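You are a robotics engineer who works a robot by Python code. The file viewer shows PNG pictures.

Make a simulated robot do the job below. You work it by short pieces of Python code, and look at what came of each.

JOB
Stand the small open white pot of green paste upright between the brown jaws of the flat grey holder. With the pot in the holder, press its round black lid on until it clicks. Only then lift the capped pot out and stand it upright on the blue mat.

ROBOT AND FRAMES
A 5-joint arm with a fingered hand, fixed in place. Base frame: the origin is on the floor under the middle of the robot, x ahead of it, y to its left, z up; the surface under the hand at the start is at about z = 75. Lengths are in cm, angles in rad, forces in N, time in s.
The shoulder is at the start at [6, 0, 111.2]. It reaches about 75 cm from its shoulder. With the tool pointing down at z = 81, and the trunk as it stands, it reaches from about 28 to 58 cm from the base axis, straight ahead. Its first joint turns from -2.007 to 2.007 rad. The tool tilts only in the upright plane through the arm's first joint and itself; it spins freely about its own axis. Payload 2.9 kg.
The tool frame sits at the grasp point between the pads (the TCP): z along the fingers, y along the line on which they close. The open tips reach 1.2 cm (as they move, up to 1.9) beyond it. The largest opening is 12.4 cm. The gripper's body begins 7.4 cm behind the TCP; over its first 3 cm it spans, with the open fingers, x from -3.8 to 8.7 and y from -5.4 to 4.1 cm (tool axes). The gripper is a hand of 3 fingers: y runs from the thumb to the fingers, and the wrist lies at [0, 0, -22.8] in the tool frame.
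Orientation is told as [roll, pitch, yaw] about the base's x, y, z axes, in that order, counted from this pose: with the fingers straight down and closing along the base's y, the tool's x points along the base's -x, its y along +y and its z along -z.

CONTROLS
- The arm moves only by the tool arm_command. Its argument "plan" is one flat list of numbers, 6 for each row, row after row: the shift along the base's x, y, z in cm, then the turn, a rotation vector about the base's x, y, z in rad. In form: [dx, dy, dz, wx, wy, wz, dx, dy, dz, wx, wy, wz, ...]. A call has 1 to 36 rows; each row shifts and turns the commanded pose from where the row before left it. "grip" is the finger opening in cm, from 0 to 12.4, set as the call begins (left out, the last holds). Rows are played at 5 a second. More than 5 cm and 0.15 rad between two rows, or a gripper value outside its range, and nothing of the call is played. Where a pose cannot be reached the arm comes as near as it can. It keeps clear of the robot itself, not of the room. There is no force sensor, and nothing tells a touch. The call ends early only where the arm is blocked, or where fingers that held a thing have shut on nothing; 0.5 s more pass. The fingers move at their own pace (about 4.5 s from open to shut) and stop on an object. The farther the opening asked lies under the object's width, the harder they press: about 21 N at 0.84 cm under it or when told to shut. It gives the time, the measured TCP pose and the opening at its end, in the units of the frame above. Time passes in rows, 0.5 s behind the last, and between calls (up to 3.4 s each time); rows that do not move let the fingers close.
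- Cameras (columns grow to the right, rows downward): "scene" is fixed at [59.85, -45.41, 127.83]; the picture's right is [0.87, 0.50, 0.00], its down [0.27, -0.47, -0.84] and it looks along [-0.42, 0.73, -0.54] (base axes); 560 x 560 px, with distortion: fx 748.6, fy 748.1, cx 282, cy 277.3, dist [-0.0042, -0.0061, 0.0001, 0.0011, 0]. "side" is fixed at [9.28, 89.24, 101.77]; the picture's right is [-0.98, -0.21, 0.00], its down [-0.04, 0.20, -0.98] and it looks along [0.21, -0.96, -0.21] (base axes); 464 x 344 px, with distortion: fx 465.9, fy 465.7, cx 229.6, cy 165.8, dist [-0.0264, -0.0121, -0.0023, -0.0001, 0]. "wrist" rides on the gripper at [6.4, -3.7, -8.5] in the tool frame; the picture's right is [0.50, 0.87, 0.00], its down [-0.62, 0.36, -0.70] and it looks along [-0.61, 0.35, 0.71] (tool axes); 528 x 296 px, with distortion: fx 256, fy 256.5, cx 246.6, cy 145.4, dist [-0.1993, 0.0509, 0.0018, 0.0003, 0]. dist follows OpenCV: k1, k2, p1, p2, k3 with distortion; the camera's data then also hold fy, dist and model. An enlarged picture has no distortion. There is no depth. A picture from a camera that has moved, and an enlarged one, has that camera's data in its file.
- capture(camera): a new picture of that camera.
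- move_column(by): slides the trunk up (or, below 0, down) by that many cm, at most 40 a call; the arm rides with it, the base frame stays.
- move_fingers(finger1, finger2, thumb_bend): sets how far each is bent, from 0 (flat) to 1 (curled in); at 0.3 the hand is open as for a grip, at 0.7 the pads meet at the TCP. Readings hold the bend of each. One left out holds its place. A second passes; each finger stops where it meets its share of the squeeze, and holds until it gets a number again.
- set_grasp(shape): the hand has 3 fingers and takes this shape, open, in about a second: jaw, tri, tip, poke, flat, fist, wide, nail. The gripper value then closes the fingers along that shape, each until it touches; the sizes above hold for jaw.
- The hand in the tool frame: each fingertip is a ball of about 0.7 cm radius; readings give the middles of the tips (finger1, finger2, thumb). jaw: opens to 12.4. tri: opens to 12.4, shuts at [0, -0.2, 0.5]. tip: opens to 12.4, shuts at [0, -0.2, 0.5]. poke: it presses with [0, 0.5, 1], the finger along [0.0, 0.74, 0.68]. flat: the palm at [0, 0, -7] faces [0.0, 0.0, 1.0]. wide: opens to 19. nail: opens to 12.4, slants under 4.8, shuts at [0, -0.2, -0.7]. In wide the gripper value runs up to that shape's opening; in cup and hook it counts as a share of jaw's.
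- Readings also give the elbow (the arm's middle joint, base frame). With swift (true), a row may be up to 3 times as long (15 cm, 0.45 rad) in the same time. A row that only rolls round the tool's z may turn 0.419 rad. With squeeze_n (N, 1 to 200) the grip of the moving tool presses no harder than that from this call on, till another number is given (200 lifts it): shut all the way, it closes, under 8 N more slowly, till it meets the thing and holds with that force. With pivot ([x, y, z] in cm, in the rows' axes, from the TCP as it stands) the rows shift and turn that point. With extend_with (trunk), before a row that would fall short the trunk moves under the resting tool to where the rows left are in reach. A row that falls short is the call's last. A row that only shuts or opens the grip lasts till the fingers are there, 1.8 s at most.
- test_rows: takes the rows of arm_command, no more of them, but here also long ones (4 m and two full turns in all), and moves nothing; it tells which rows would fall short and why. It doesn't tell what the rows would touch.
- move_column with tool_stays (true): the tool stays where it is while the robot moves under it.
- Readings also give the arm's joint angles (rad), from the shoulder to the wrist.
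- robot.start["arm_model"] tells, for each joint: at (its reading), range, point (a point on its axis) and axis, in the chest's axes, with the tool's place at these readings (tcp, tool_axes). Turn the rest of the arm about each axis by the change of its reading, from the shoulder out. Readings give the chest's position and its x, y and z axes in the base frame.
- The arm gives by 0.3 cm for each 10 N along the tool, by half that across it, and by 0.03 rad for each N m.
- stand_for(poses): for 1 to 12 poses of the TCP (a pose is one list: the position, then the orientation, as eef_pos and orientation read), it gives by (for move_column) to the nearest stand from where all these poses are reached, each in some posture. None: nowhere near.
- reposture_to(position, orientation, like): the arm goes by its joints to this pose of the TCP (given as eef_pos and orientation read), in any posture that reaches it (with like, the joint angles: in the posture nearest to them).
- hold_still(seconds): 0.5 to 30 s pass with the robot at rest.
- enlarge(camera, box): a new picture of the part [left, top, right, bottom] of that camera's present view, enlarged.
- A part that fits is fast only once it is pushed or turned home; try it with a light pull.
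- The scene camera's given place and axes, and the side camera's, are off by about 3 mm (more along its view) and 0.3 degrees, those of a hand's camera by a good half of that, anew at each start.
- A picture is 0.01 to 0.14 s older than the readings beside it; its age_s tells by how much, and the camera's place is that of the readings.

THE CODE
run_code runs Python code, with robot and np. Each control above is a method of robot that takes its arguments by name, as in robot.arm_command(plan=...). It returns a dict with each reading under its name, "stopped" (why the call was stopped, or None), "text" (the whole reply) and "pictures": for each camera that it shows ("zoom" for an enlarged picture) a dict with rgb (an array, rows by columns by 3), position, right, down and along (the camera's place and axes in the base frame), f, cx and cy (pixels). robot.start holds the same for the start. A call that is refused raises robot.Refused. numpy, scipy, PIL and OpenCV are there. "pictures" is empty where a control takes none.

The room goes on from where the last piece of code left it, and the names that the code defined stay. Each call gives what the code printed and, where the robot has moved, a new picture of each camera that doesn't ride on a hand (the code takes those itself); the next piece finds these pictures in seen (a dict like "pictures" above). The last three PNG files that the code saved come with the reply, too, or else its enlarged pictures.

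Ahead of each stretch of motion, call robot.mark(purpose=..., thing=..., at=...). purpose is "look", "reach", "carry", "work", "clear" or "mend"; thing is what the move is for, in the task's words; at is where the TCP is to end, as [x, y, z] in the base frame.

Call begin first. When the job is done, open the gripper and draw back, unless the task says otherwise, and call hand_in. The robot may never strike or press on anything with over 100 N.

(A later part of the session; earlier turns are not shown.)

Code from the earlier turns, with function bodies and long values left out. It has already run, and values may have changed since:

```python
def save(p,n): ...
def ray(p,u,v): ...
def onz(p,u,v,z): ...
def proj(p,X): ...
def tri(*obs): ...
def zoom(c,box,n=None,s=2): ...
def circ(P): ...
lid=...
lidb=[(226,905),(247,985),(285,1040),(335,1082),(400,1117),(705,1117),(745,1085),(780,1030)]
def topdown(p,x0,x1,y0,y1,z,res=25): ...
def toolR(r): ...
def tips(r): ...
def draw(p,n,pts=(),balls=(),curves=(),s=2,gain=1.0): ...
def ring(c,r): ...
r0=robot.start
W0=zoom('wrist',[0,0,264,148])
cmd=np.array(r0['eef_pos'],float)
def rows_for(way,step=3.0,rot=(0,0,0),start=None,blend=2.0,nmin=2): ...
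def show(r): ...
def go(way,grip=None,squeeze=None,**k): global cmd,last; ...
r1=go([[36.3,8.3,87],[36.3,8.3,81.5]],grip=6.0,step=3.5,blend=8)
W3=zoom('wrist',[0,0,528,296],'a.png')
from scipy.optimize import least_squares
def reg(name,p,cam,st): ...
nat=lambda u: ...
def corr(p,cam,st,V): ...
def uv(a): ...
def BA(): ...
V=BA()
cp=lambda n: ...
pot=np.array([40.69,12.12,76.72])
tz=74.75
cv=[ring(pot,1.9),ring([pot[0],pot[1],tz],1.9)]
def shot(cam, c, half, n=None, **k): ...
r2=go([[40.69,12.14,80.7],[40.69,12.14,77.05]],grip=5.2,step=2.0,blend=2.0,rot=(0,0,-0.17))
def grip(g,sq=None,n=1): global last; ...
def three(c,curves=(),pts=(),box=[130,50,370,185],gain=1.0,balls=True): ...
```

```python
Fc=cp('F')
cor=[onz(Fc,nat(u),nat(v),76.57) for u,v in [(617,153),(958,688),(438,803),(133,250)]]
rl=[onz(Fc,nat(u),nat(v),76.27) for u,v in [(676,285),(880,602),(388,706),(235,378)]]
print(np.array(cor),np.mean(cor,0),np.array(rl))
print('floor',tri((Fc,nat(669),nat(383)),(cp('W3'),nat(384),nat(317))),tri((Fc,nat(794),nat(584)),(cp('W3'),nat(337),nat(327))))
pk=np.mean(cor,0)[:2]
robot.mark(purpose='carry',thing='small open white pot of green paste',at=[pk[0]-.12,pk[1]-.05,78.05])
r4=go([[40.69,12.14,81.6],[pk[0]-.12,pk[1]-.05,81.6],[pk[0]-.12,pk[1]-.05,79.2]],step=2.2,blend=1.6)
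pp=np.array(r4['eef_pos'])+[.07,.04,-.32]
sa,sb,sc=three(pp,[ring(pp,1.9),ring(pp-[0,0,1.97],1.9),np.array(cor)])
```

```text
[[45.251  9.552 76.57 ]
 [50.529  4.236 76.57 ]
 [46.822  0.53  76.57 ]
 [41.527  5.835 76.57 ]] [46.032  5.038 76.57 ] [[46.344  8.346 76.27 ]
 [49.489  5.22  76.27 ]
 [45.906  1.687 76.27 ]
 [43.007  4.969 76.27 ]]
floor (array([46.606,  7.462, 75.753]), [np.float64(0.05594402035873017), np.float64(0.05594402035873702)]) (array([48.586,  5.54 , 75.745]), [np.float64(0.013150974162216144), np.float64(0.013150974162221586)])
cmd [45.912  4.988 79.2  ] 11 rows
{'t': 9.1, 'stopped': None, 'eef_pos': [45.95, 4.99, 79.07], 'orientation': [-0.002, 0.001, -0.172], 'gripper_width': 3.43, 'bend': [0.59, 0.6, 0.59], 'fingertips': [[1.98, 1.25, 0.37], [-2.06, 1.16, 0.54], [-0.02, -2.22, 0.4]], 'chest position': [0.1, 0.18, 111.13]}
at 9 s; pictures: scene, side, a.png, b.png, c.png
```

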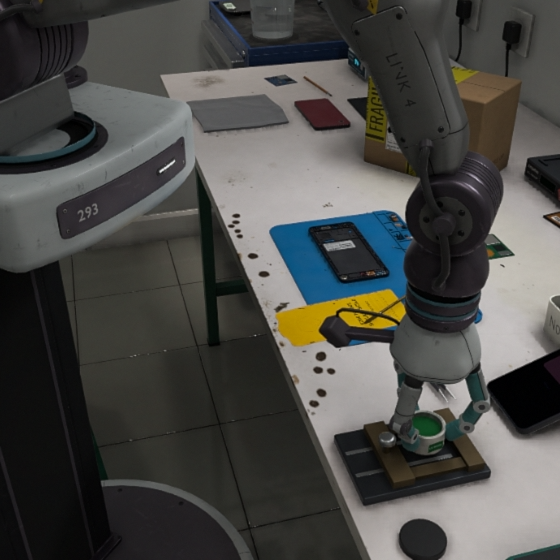

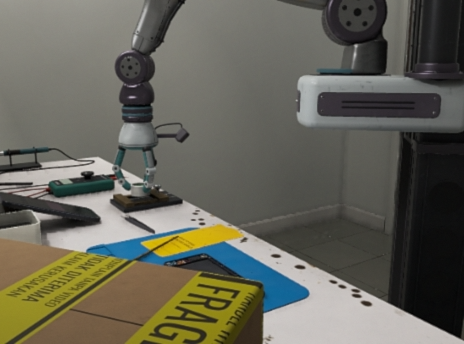

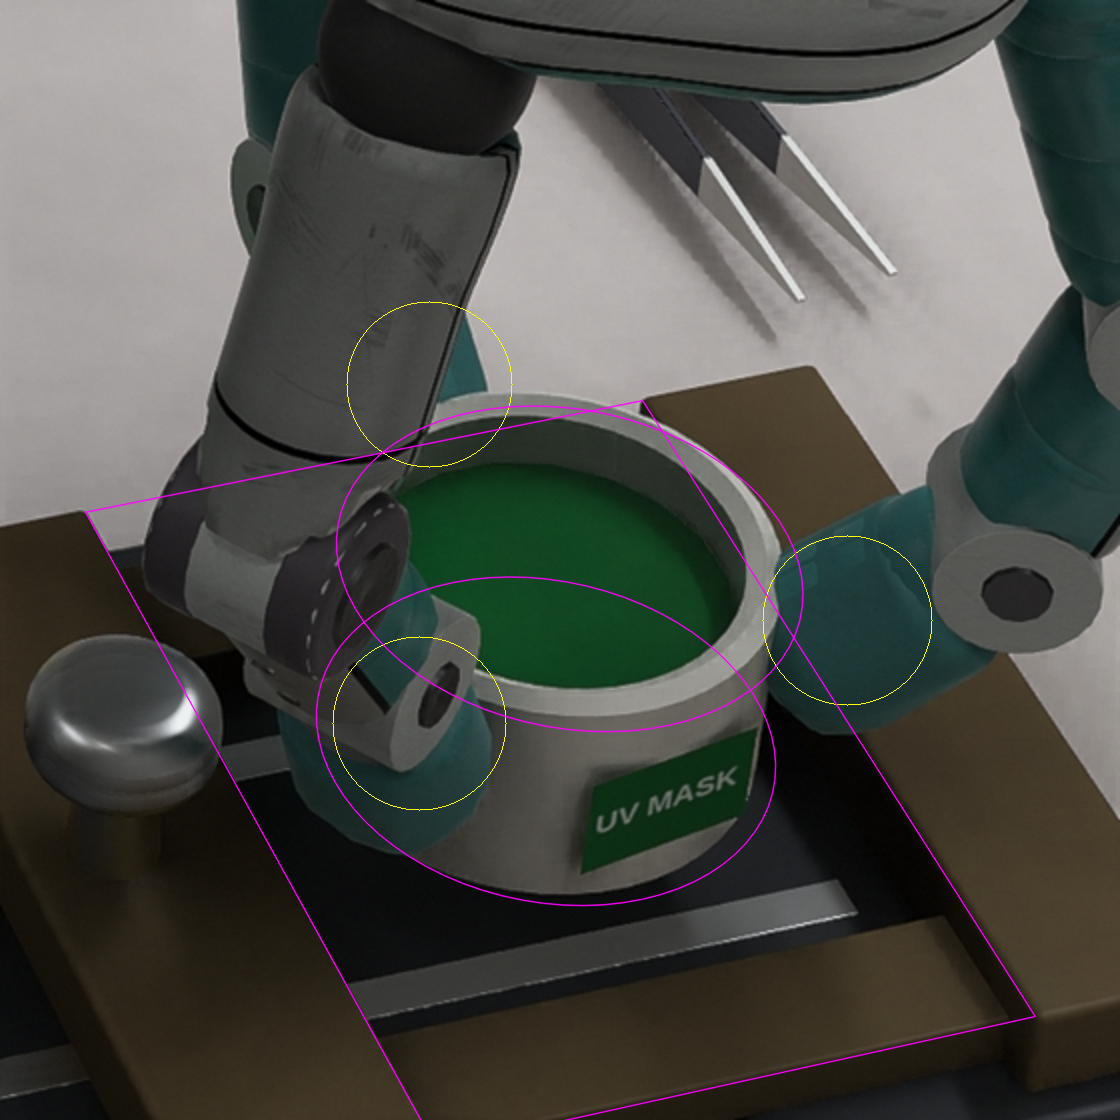

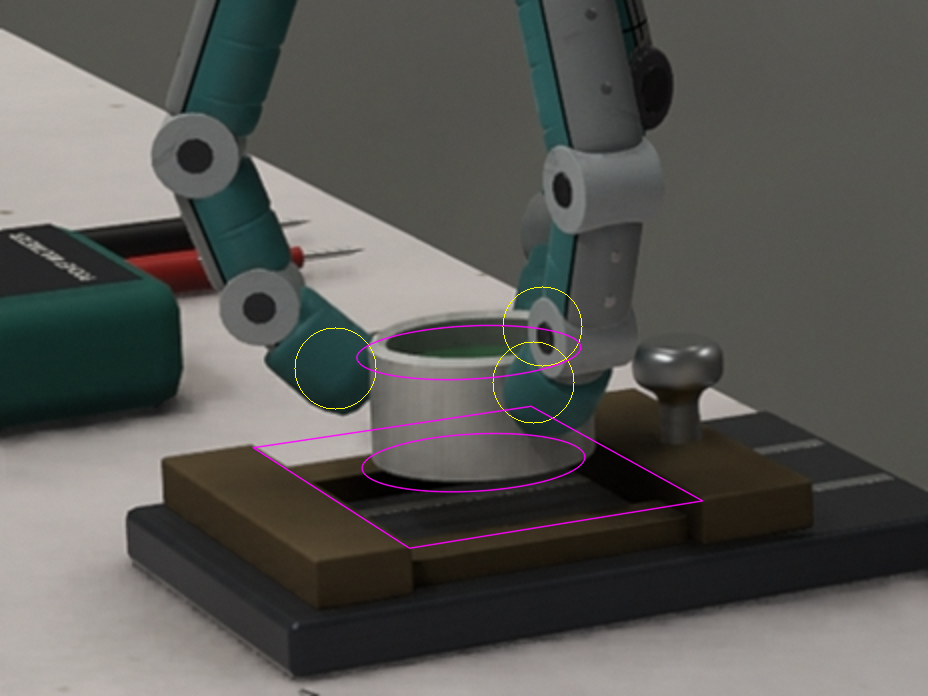

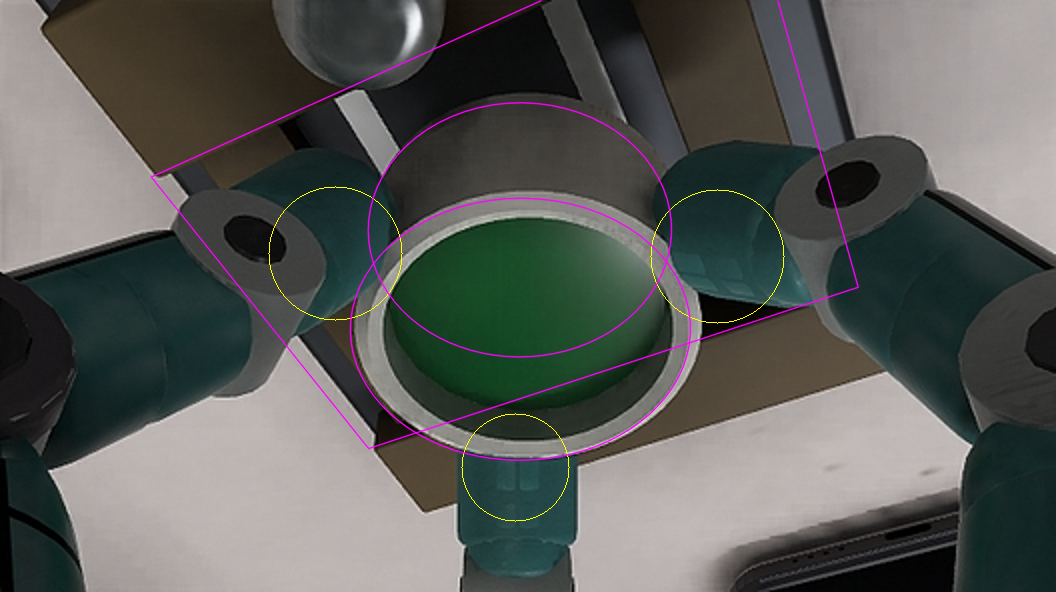

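```python
from scipy.ndimage import map_coordinates,gaussian_filter
def edges(q,c,r,sign,win,ang=None,thr=2.0,gam=1.0):
    g=gaussian_filter(255*(q['rgb'].astype(float).mean(2)/255)**gam,1.0)
    a=np.radians(np.arange(0,360,4.) if ang is None else np.array(ang,float))
    P=lambda a:proj(q,np.array(c)+np.stack([r*np.cos(a),r*np.sin(a),0*a],1))
    u=P(a);t=P(a+.01)-u;n=np.c_[t[:,1],-t[:,0]];n/=np.linalg.norm(n,axis=1)[:,None]
    n*=np.sign(((u-proj(q,c))*n).sum(1))[:,None]
    sc_=q['f']/((np.array(c)-q['position'])@q['along']);s=np.arange(-win*sc_,win*sc_,.25);out=[]
    for ui,ni in zip(u,n):
        X=ui+s[:,None]*ni
        if X.min()<1 or X[:,0].max()>g.shape[1]-2 or X[:,1].max()>g.shape[0]-2: continue
        d=np.gradient(map_coordinates(g,[X[:,1],X[:,0]],order=3,prefilter=False),.25)*sign;i=d.argmax()
        if d[i]>thr and 0<i<len(s)-1: out.append(X[i])
    return np.array(out).reshape(-1,2),sc_
def fitring(qs,c,r,sign,fixr=False,fixz=False,wins=(.25,.12,.08),angs=None,**k):
    x=np.r_[c,r].astype(float);x0=x.copy()
    for win in wins:
        Es=[edges(q,x[:3],x[3],sign,win,None if angs is None else angs[i],**k) for i,q in enumerate(qs)]
        def res(x):
            o=[];a=np.linspace(0,2*np.pi,361)
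            for q,(E_,s_) in zip(qs,Es):
                if not len(E_): continue
                U=proj(q,x[:3]+np.stack([x[3]*np.cos(a),x[3]*np.sin(a),0*a],1));T=np.diff(U,axis=0);T/=np.linalg.norm(T,axis=1)[:,None];Um=(U[1:]+U[:-1])/2
                i=np.linalg.norm(E_[:,None]-Um[None],axis=2).argmin(1);d=E_-Um[i]
                o.append((d[:,0]*T[i,1]-d[:,1]*T[i,0])/s_)
            return np.concatenate(o)
        free=[0,1]+([] if fixz else [2])+([] if fixr else [3])
        def f(y): z=x.copy();z[free]=y;return res(z)
        s=least_squares(f,x[free],loss='cauchy',f_scale=0.02);x[free]=s.x
    print('fit',x,'n',[len(e[0]) for e in Es],'med',np.median(np.abs(s.fun)).round(4));return x
x=fitring([cp('N'),cp('O')],[40.69,12.12,76.77],1.6,1)
x=fitring([cp('N'),cp('O'),cp('W4')],[40.69,12.12,76.77],1.6,1)
x=fitring([sa,sb],[45.82,5.05,78.97],1.6,1)
x=fitring([sa,sb,sc],[45.82,5.05,78.97],1.6,1)
print(sc['raw']['position']-toolR(r4)@np.array([6.4,-3.7,-8.5]))
```

```text
fit [40.692 12.128 76.737  1.586] n [90, 90] med 0.0064
fit [40.7   12.133 76.746  1.586] n [90, 90, 90] med 0.0109
fit [45.869  4.923 78.942  1.593] n [72, 50] med 0.0025
fit [45.764  5.019 78.977  1.578] n [25, 53, 90] med 0.0042
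[45.788  4.815 79.126]
at 9 s; pictures: none, as the robot has not moved
```

```python
r5=go([cmd+[.12,-.02,-1.2]],step=0.6)
pp=np.array([45.95,4.95,77.75])
sa,sb,sc=three(pp,[ring(pp,1.9),ring(pp-[0,0,2],1.9),np.array(cor)],balls=False)
x=fitring([sa,sb],pp,1.59,1)
```

```text
cmd [46.032  4.968 78.   ] 4 rows
{'t': 10.1, 'stopped': None, 'eef_pos': [45.97, 4.89, 78.05], 'orientation': [-0.002, 0.001, -0.172], 'gripper_width': 3.43, 'bend': [0.59, 0.6, 0.59], 'fingertips': [[1.98, 1.25, 0.37], [-2.0, 1.11, 0.45], [-0.02, -2.22, 0.4]], 'chest position': [0.09, 0.2, 111.13]}
fit [45.982  4.976 77.745  1.582] n [74, 62] med 0.0066
at 10 s; pictures: scene, side, a.png, b.png, c.png
```

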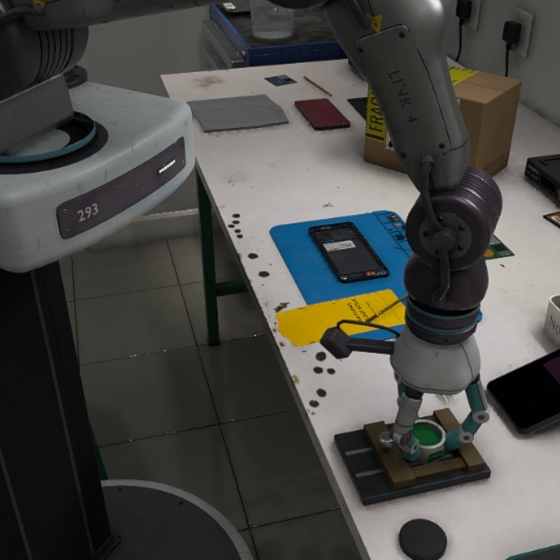

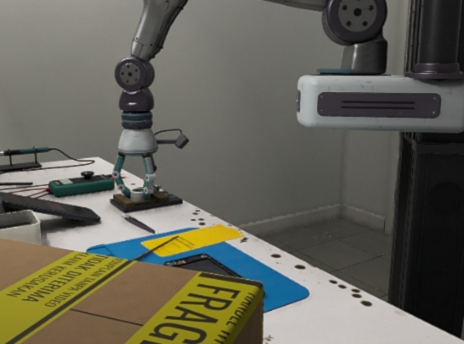

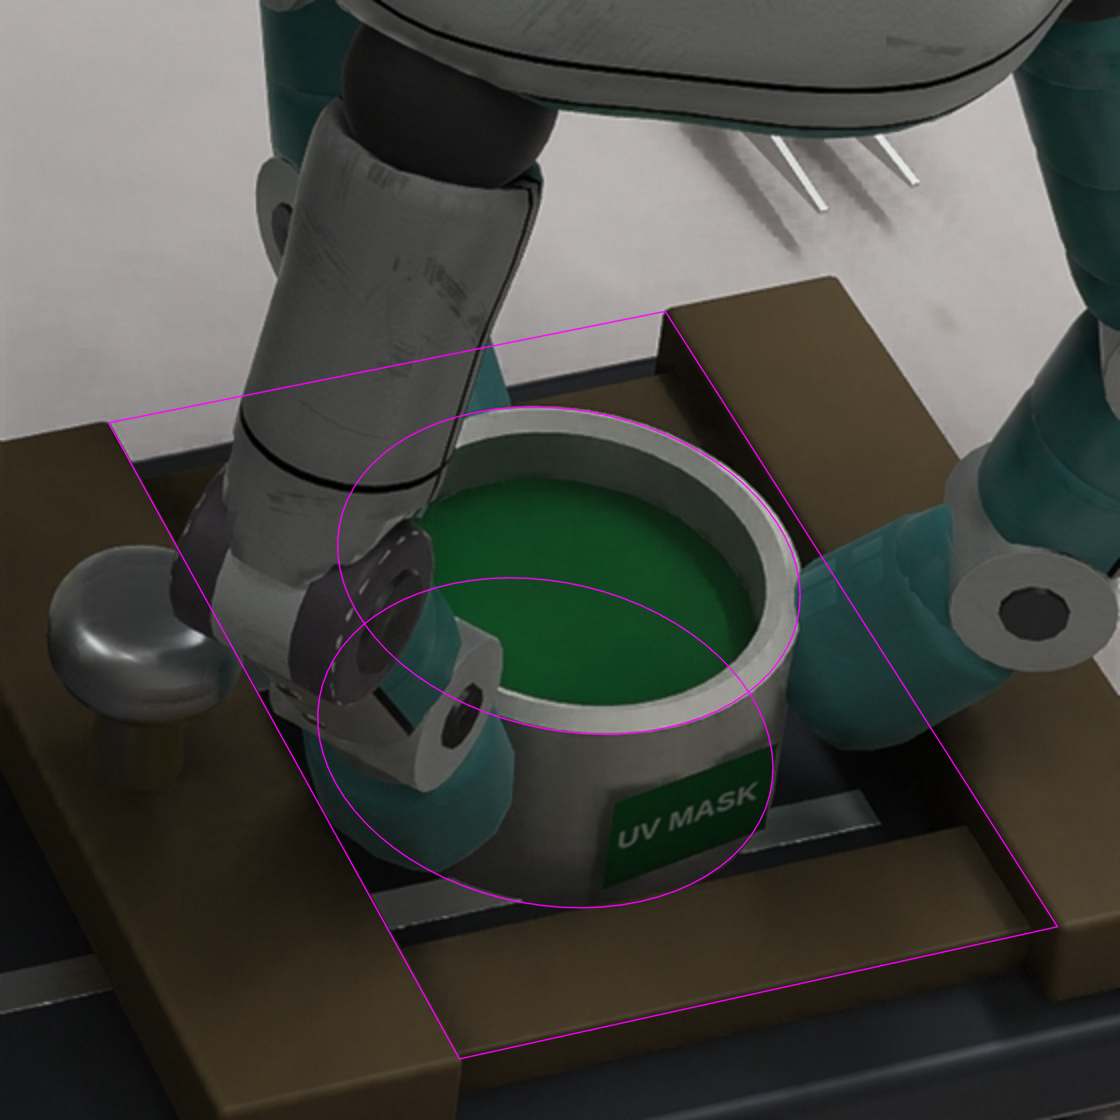

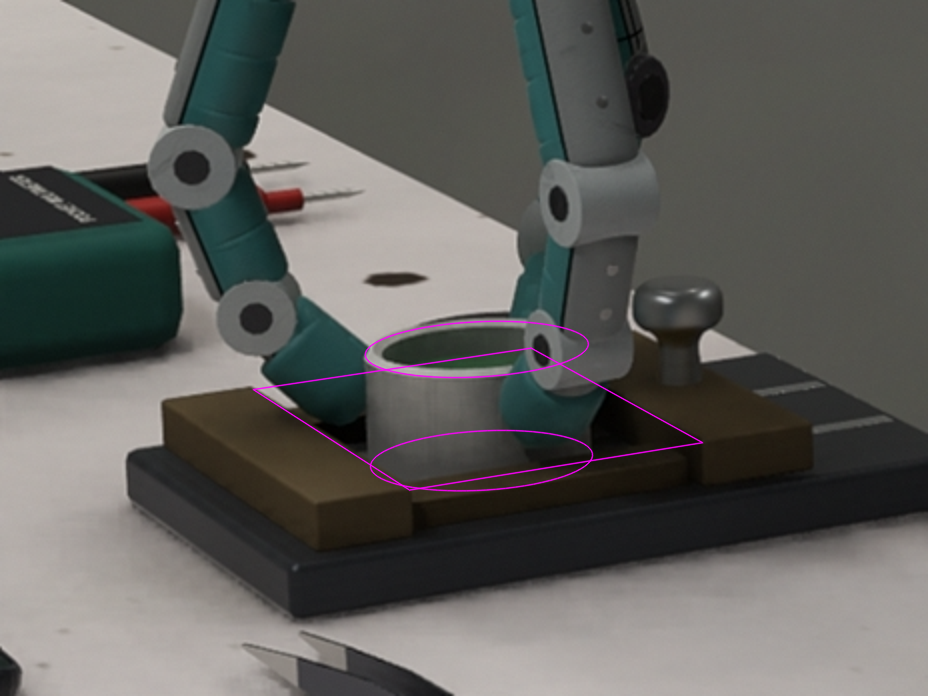

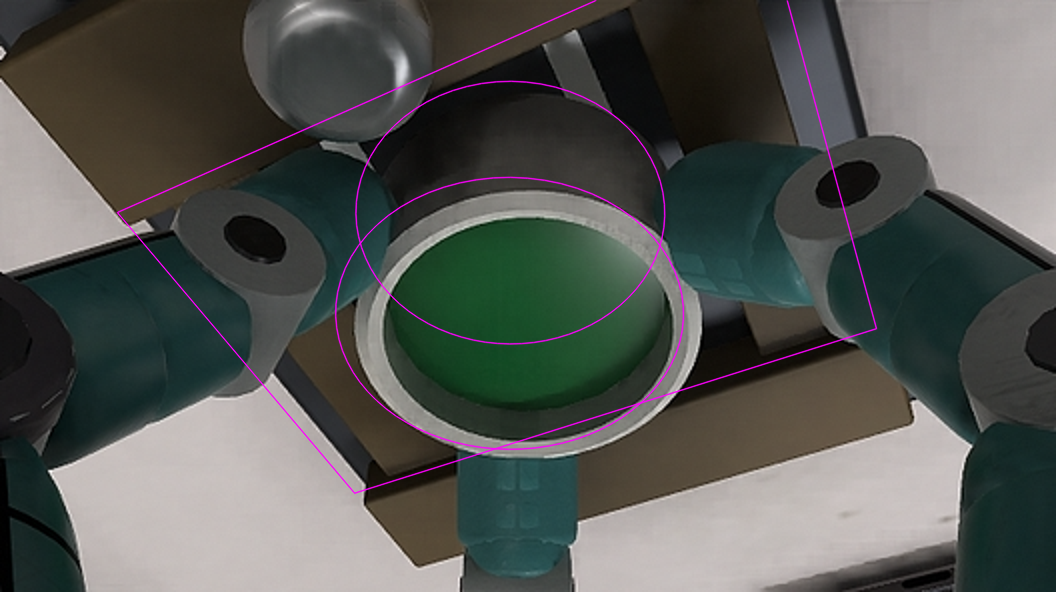

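```python
Ec=cp('E')
for z in (75.35,75.45): print('lid',z,circ([onz(Ec,nat(u),nat(v),z) for u,v in lid]))
lb=circ([onz(Ec,nat(u),nat(v),74.75) for u,v in lidb]);print(lb)
print(tri((Ec,nat(521),nat(848)),(cp('O'),nat(197),nat(131))))
lc=lb[0]
robot.mark(purpose='clear',thing='small open white pot of green paste',at=[cmd[0],cmd[1],81.5])
grip(4.4)
robot.mark(purpose='reach',thing='round black lid',at=[lc[0],lc[1],76.3])
r6=go([[cmd[0],cmd[1],81.6],[lc[0]+.05,lc[1],81.0],[lc[0]+.05,lc[1],78.3]],grip=5.2,step=2.5,blend=1.7)
lp=np.array([lc[0],lc[1],75.4])
sa,sb,sc=three(lp+[0,0,1],[ring(lp,2.0),ring([lc[0],lc[1],74.75],2.0)],balls=False,box=[130,30,370,165],gain=1.5)
```

```text
lid 75.35 (array([49.523, -4.279]), np.float64(1.9994184569990248), np.float64(0.00938719874565852))
lid 75.45 (array([49.542, -4.357]), np.float64(1.995602945559159), np.float64(0.00936928505476263))
(array([49.521, -4.292]), np.float64(1.9921875029618765), np.float64(0.01698268504939383))
(array([49.517, -4.238, 75.362]), [np.float64(0.009045763272479568), np.float64(0.00904576327249403)])
{'t': 11.3, 'stopped': None, 'eef_pos': [45.95, 4.88, 78.06], 'orientation': [-0.002, -0.001, -0.168], 'gripper_width': 4.47, 'bend': [0.56, 0.57, 0.56], 'fingertips': [[2.43, 1.46, 0.47], [-2.38, 1.4, 0.46], [-0.04, -2.72, 0.35]], 'chest position': [0.09, 0.2, 111.13]}
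cmd [49.571 -4.292 78.3  ] 10 rows
{'t': 13.6, 'stopped': None, 'eef_pos': [49.54, -4.43, 78.38], 'orientation': [-0.002, 0.001, -0.172], 'gripper_width': 5.18, 'bend': [0.53, 0.54, 0.53], 'fingertips': [[2.81, 1.56, 0.48], [-2.85, 1.59, 0.5], [-0.05, -3.3, 0.47]], 'chest position': [0.16, 0.06, 111.1]}
at 14 s; pictures: scene, side, a.png, b.png, c.png
```

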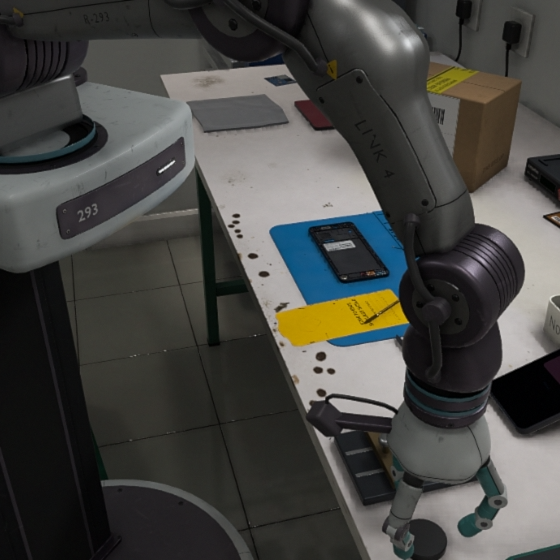

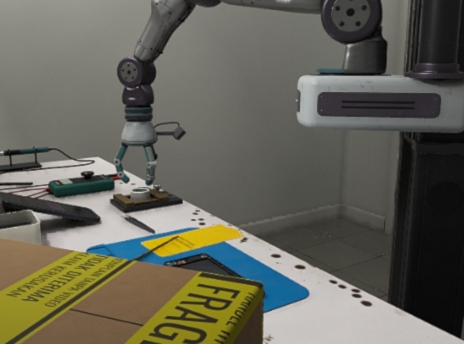

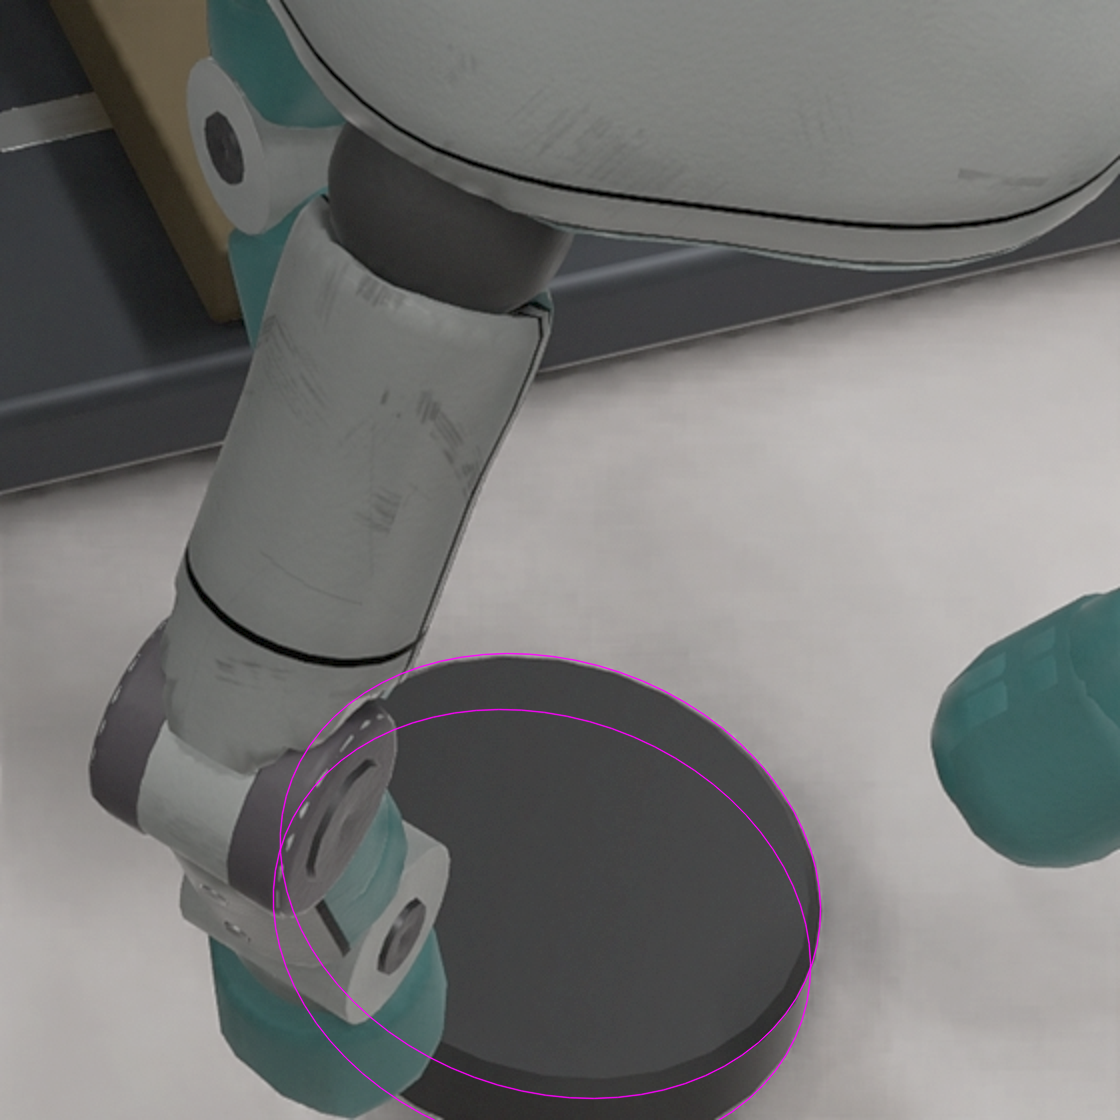

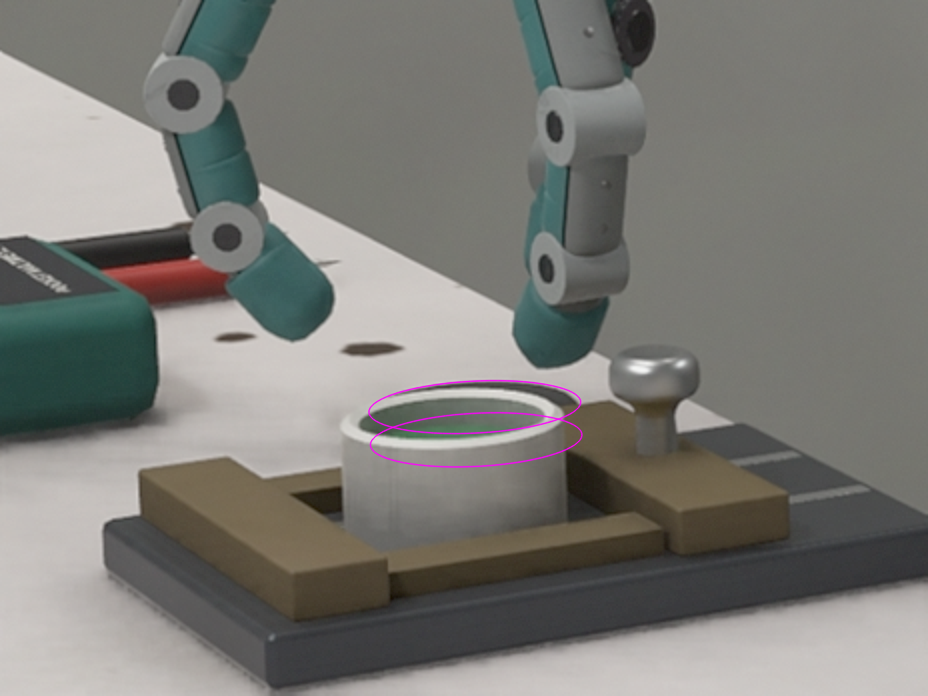

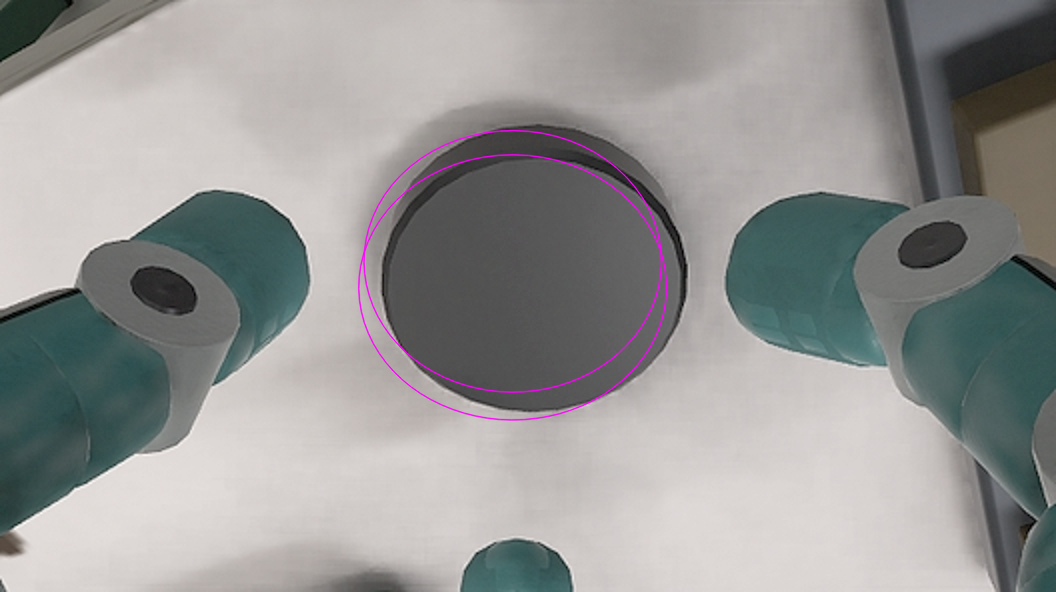

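```python
def camtcp(p,r): return p['position']-toolR(r)@np.array([6.4,-3.7,-8.5])-np.array(r['eef_pos'])
print(camtcp(W0,r0),camtcp(W3,r1),camtcp(sc['raw'],r6))
print(sc['raw']['right'],sc['raw']['down'],sc['raw']['along'],toolR(r6)@np.array([.5,.866,0]))
def zat(q,u,v,xy):
    o,d=ray(q,nat(u),nat(v));t=((np.array(xy)-o[:2])@d[:2])/(d[:2]@d[:2]);return o+t*d
T=tips(r6)
print('f2 low',zat(sb,296,340,T[1,:2]),'f1 low',zat(sb,553,367,T[0,:2]),'f2 inner',zat(sb,333,297,T[1,:2]-[.66,.24]))
T1=tips(r1)
print('state1 lows',zat(cp('M'),262,443,T1[1,:2]),zat(cp('M'),538,458,T1[0,:2]),zat(cp('M'),476,383,T1[2,:2]),r1['eef_pos'])
x=fitring([sb],[45.98,4.98,77.745],1.585,1,fixz=True,fixr=True)
# lid as the wrist camera has it
xl=fitring([sc],[49.25,-4.1,75.35],1.995,1,fixr=True,angs=[np.arange(-75,115,3)])
xl2=fitring([sc],[49.25,-4.1,75.35],1.995,1,fixr=True,fixz=True,angs=[np.arange(-75,115,3)])
print('lid - tcp',xl[:3]-(camtcp(sc['raw'],r6)+r6['eef_pos']),xl2[:3]-(camtcp(sc['raw'],r6)+r6['eef_pos']))
```

```text
[-0.02  -0.086 -0.081] [ 0.    -0.166 -0.031] [-0.132  0.055 -0.084]
[-0.347  0.938 -0.   ] [0.67  0.248 0.7  ] [ 0.657  0.243 -0.714] [-0.344  0.939 -0.001]
f2 low [52.698 -3.315 76.779] f1 low [47.107 -2.384 76.774] f2 inner [52.013 -3.567 77.598]
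state1 lows [39.548 10.108 79.87 ] [33.16  10.156 79.888] [36.314  4.604 80.091] [36.33, 8.27, 81.49]
fit [45.963  5.    77.745  1.585] n [90] med 0.0101
fit [49.361 -4.053 75.305  1.995] n [64] med 0.0015
fit [49.324 -4.067 75.35   1.995] n [64] med 0.0033
lid - tcp [-0.047  0.322 -2.991] [-0.083  0.308 -2.946]
at 14 s; pictures: none, as the robot has not moved
```

```python
potc=np.array([45.97,4.99,77.745])
r7=go([cmd+[-.04,.09,-2.1]],step=0.9)
sa,sb,sc=three(lp+[0,0,1],[ring(lp,2.0)],balls=False,box=[130,30,370,165],gain=1.5)
```

```text
cmd [49.531 -4.202 76.2  ] 4 rows
{'t': 14.9, 'stopped': None, 'eef_pos': [49.55, -4.36, 76.3], 'orientation': [-0.002, -0.001, -0.172], 'gripper_width': 5.22, 'bend': [0.53, 0.54, 0.53], 'fingertips': [[2.81, 1.56, 0.48], [-2.85, 1.59, 0.5], [-0.05, -3.3, 0.47]], 'chest position': [0.16, 0.06, 111.1]}
at 15 s; pictures: scene, side, a.png, b.png, c.png
```

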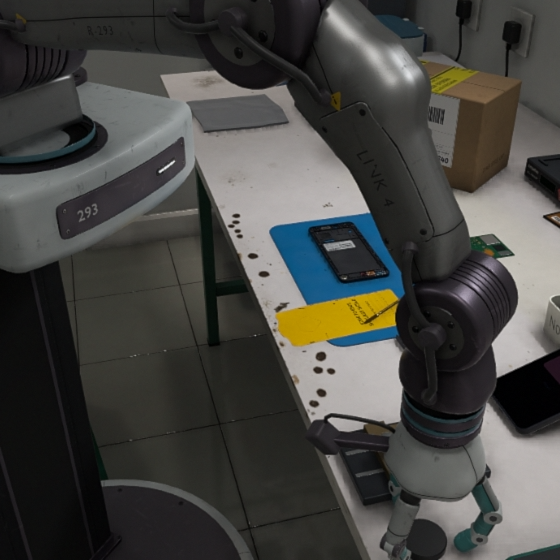

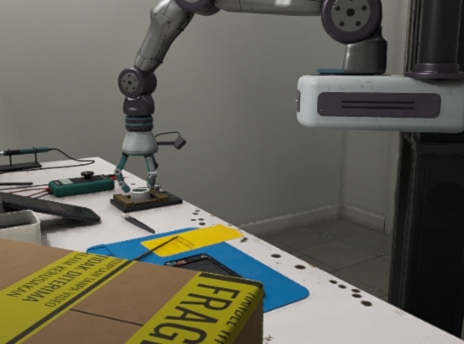

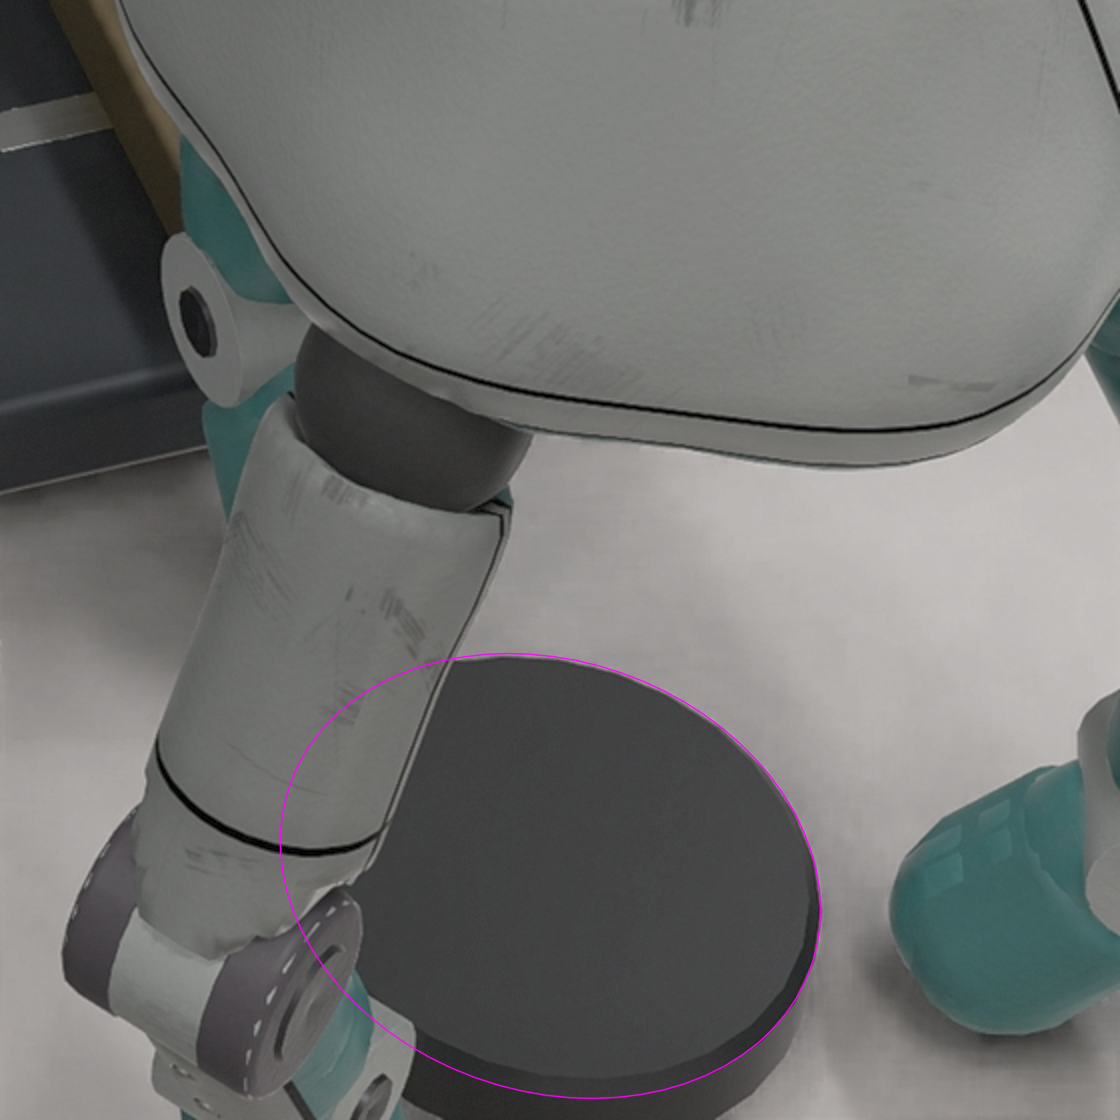

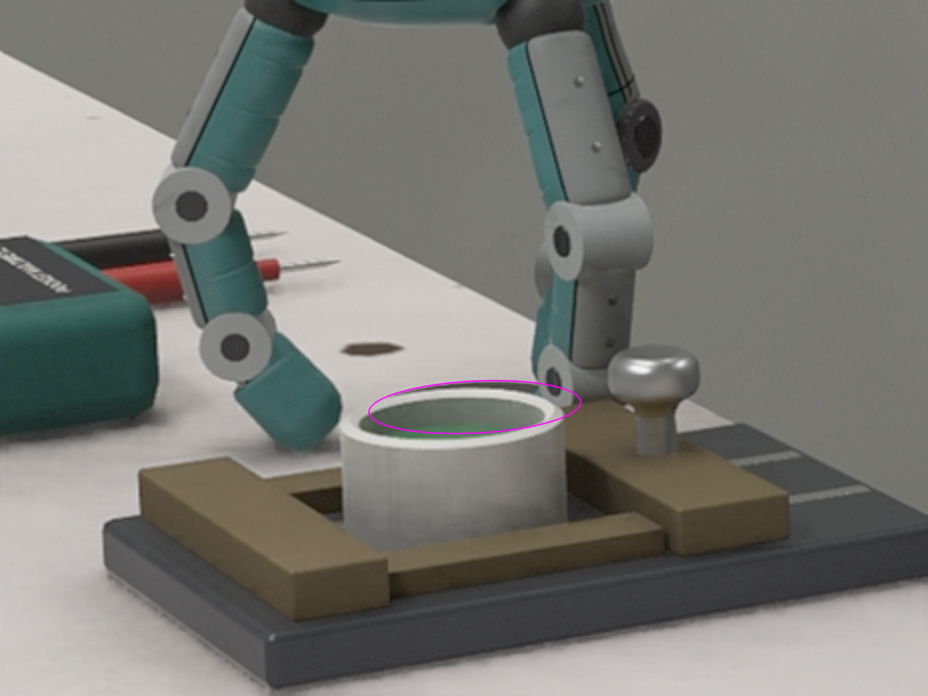

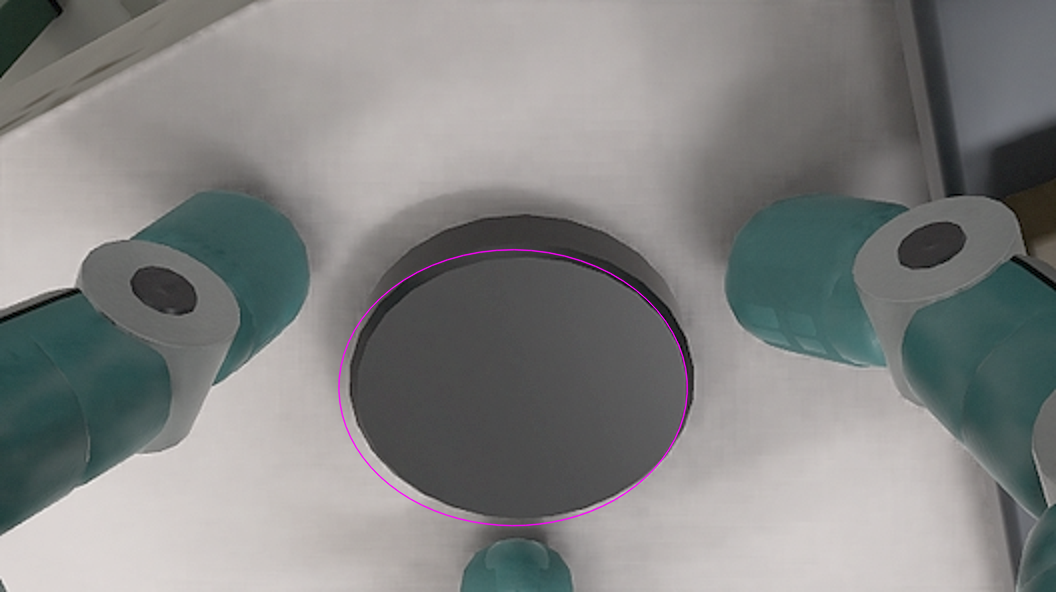

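```python
last=r8=robot.arm_command(plan=[0,0,-.08,0,0,0]+[0.]*6,grip=0.0,squeeze_n=8);cmd=cmd+[0,0,-.08];show(r8)
sa,sb,sc=three(lp+[0,0,1],[ring(lp,2.0)],balls=False,box=[130,50,370,185],gain=1.5)
```

```text
{'t': 16.3, 'stopped': None, 'eef_pos': [49.6, -4.41, 76.3], 'orientation': [-0.002, 0.0, -0.168], 'gripper_width': 3.43, 'bend': [0.58, 0.59, 0.6], 'fingertips': [[2.28, 1.18, 0.5], [-2.1, 1.2, 0.5], [-0.01, -2.2, 0.52]], 'chest position': [0.14, 0.07, 111.1]}
at 16 s; pictures: scene, side, a.png, b.png, c.png
```

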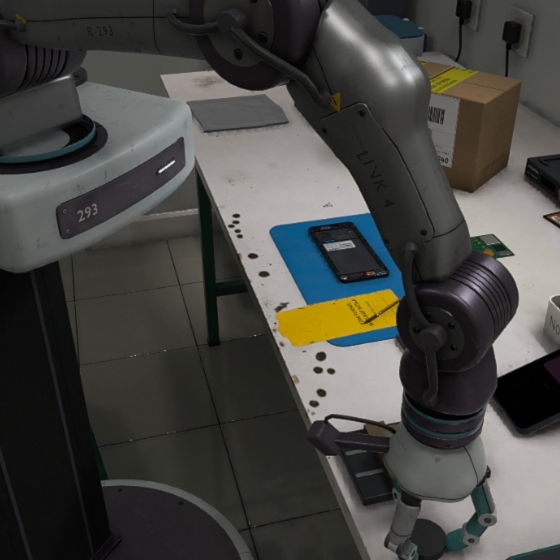

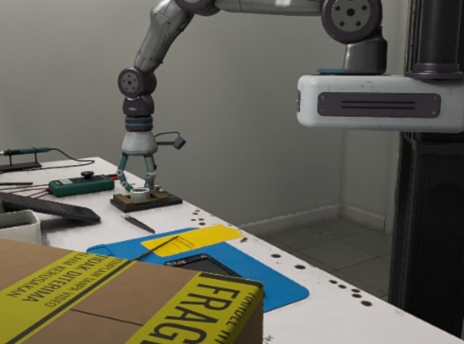

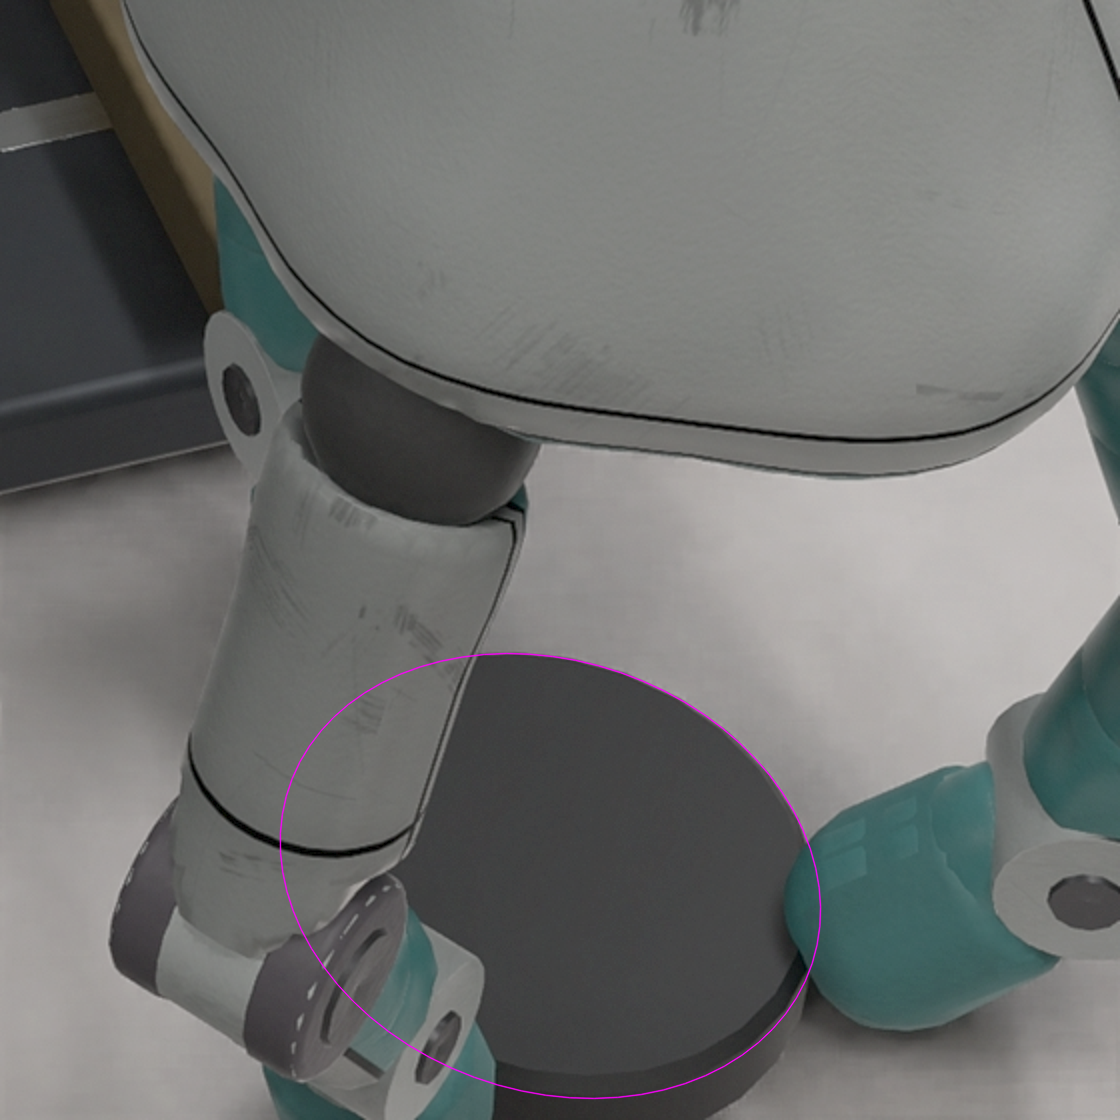

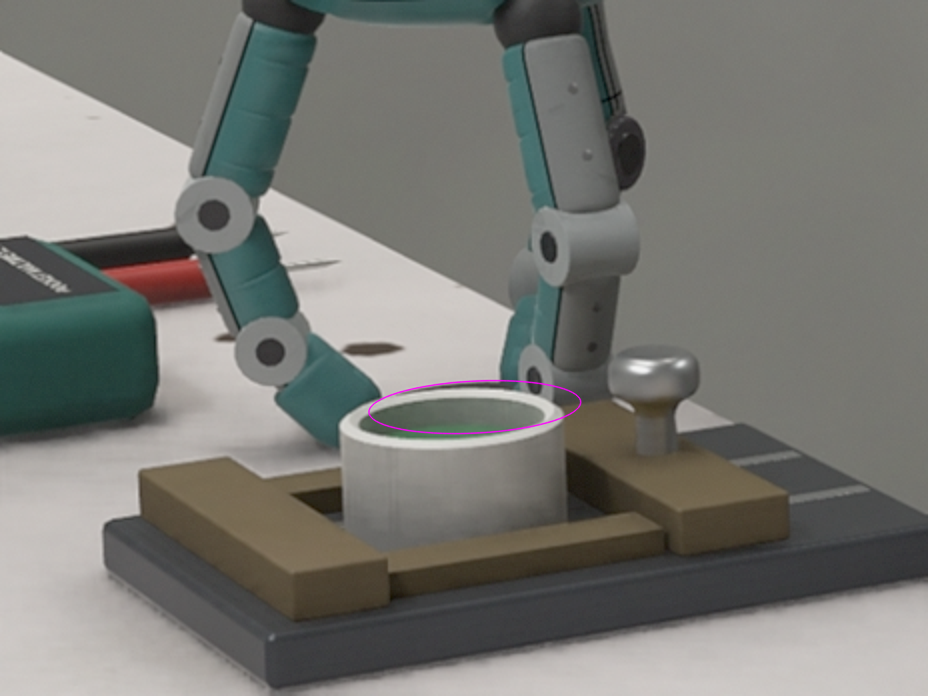

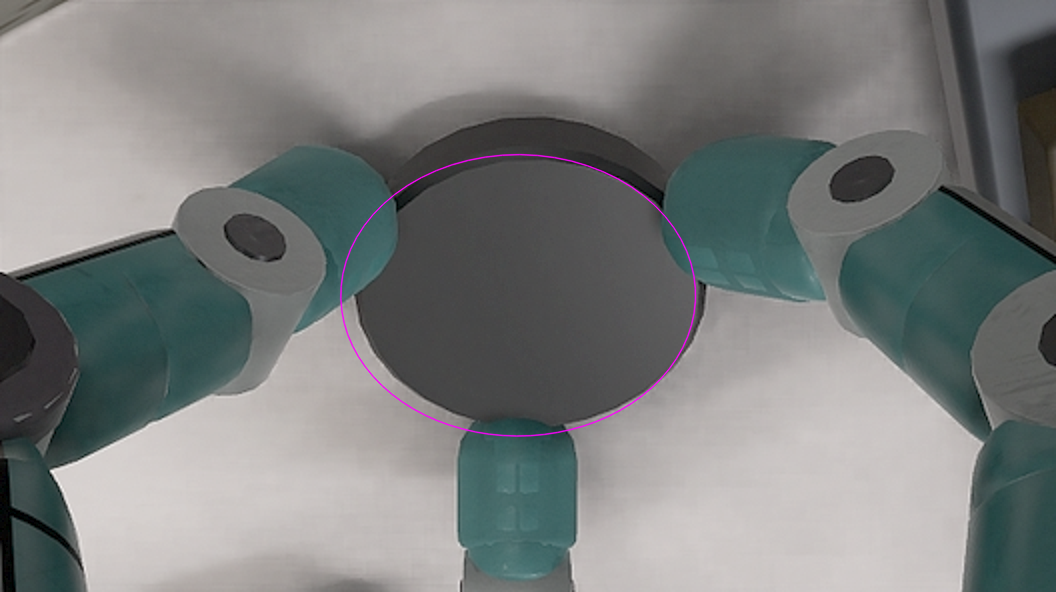

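```python
sc8=sc
robot.mark(purpose='carry',thing='round black lid',at=[potc[0],potc[1],79.2])
r9=go([cmd+[0,0,1.0]],step=0.6)
sa,sb,sc=three(lp+[0,0,1],[ring(lp+[0,0,.9],2.0)],balls=False,box=[130,50,370,185],gain=1.5)
```

```text
cmd [49.531 -4.202 77.12 ] 3 rows
{'t': 17.3, 'stopped': None, 'eef_pos': [49.41, -4.2, 77.25], 'orientation': [-0.002, -0.001, -0.172], 'gripper_width': 3.42, 'bend': [0.59, 0.59, 0.6], 'fingertips': [[2.15, 1.22, 0.46], [-1.96, 1.2, 0.52], [-0.01, -2.2, 0.52]], 'chest position': [0.16, 0.06, 111.1]}
at 17 s; pictures: scene, side, a.png, b.png, c.png
```

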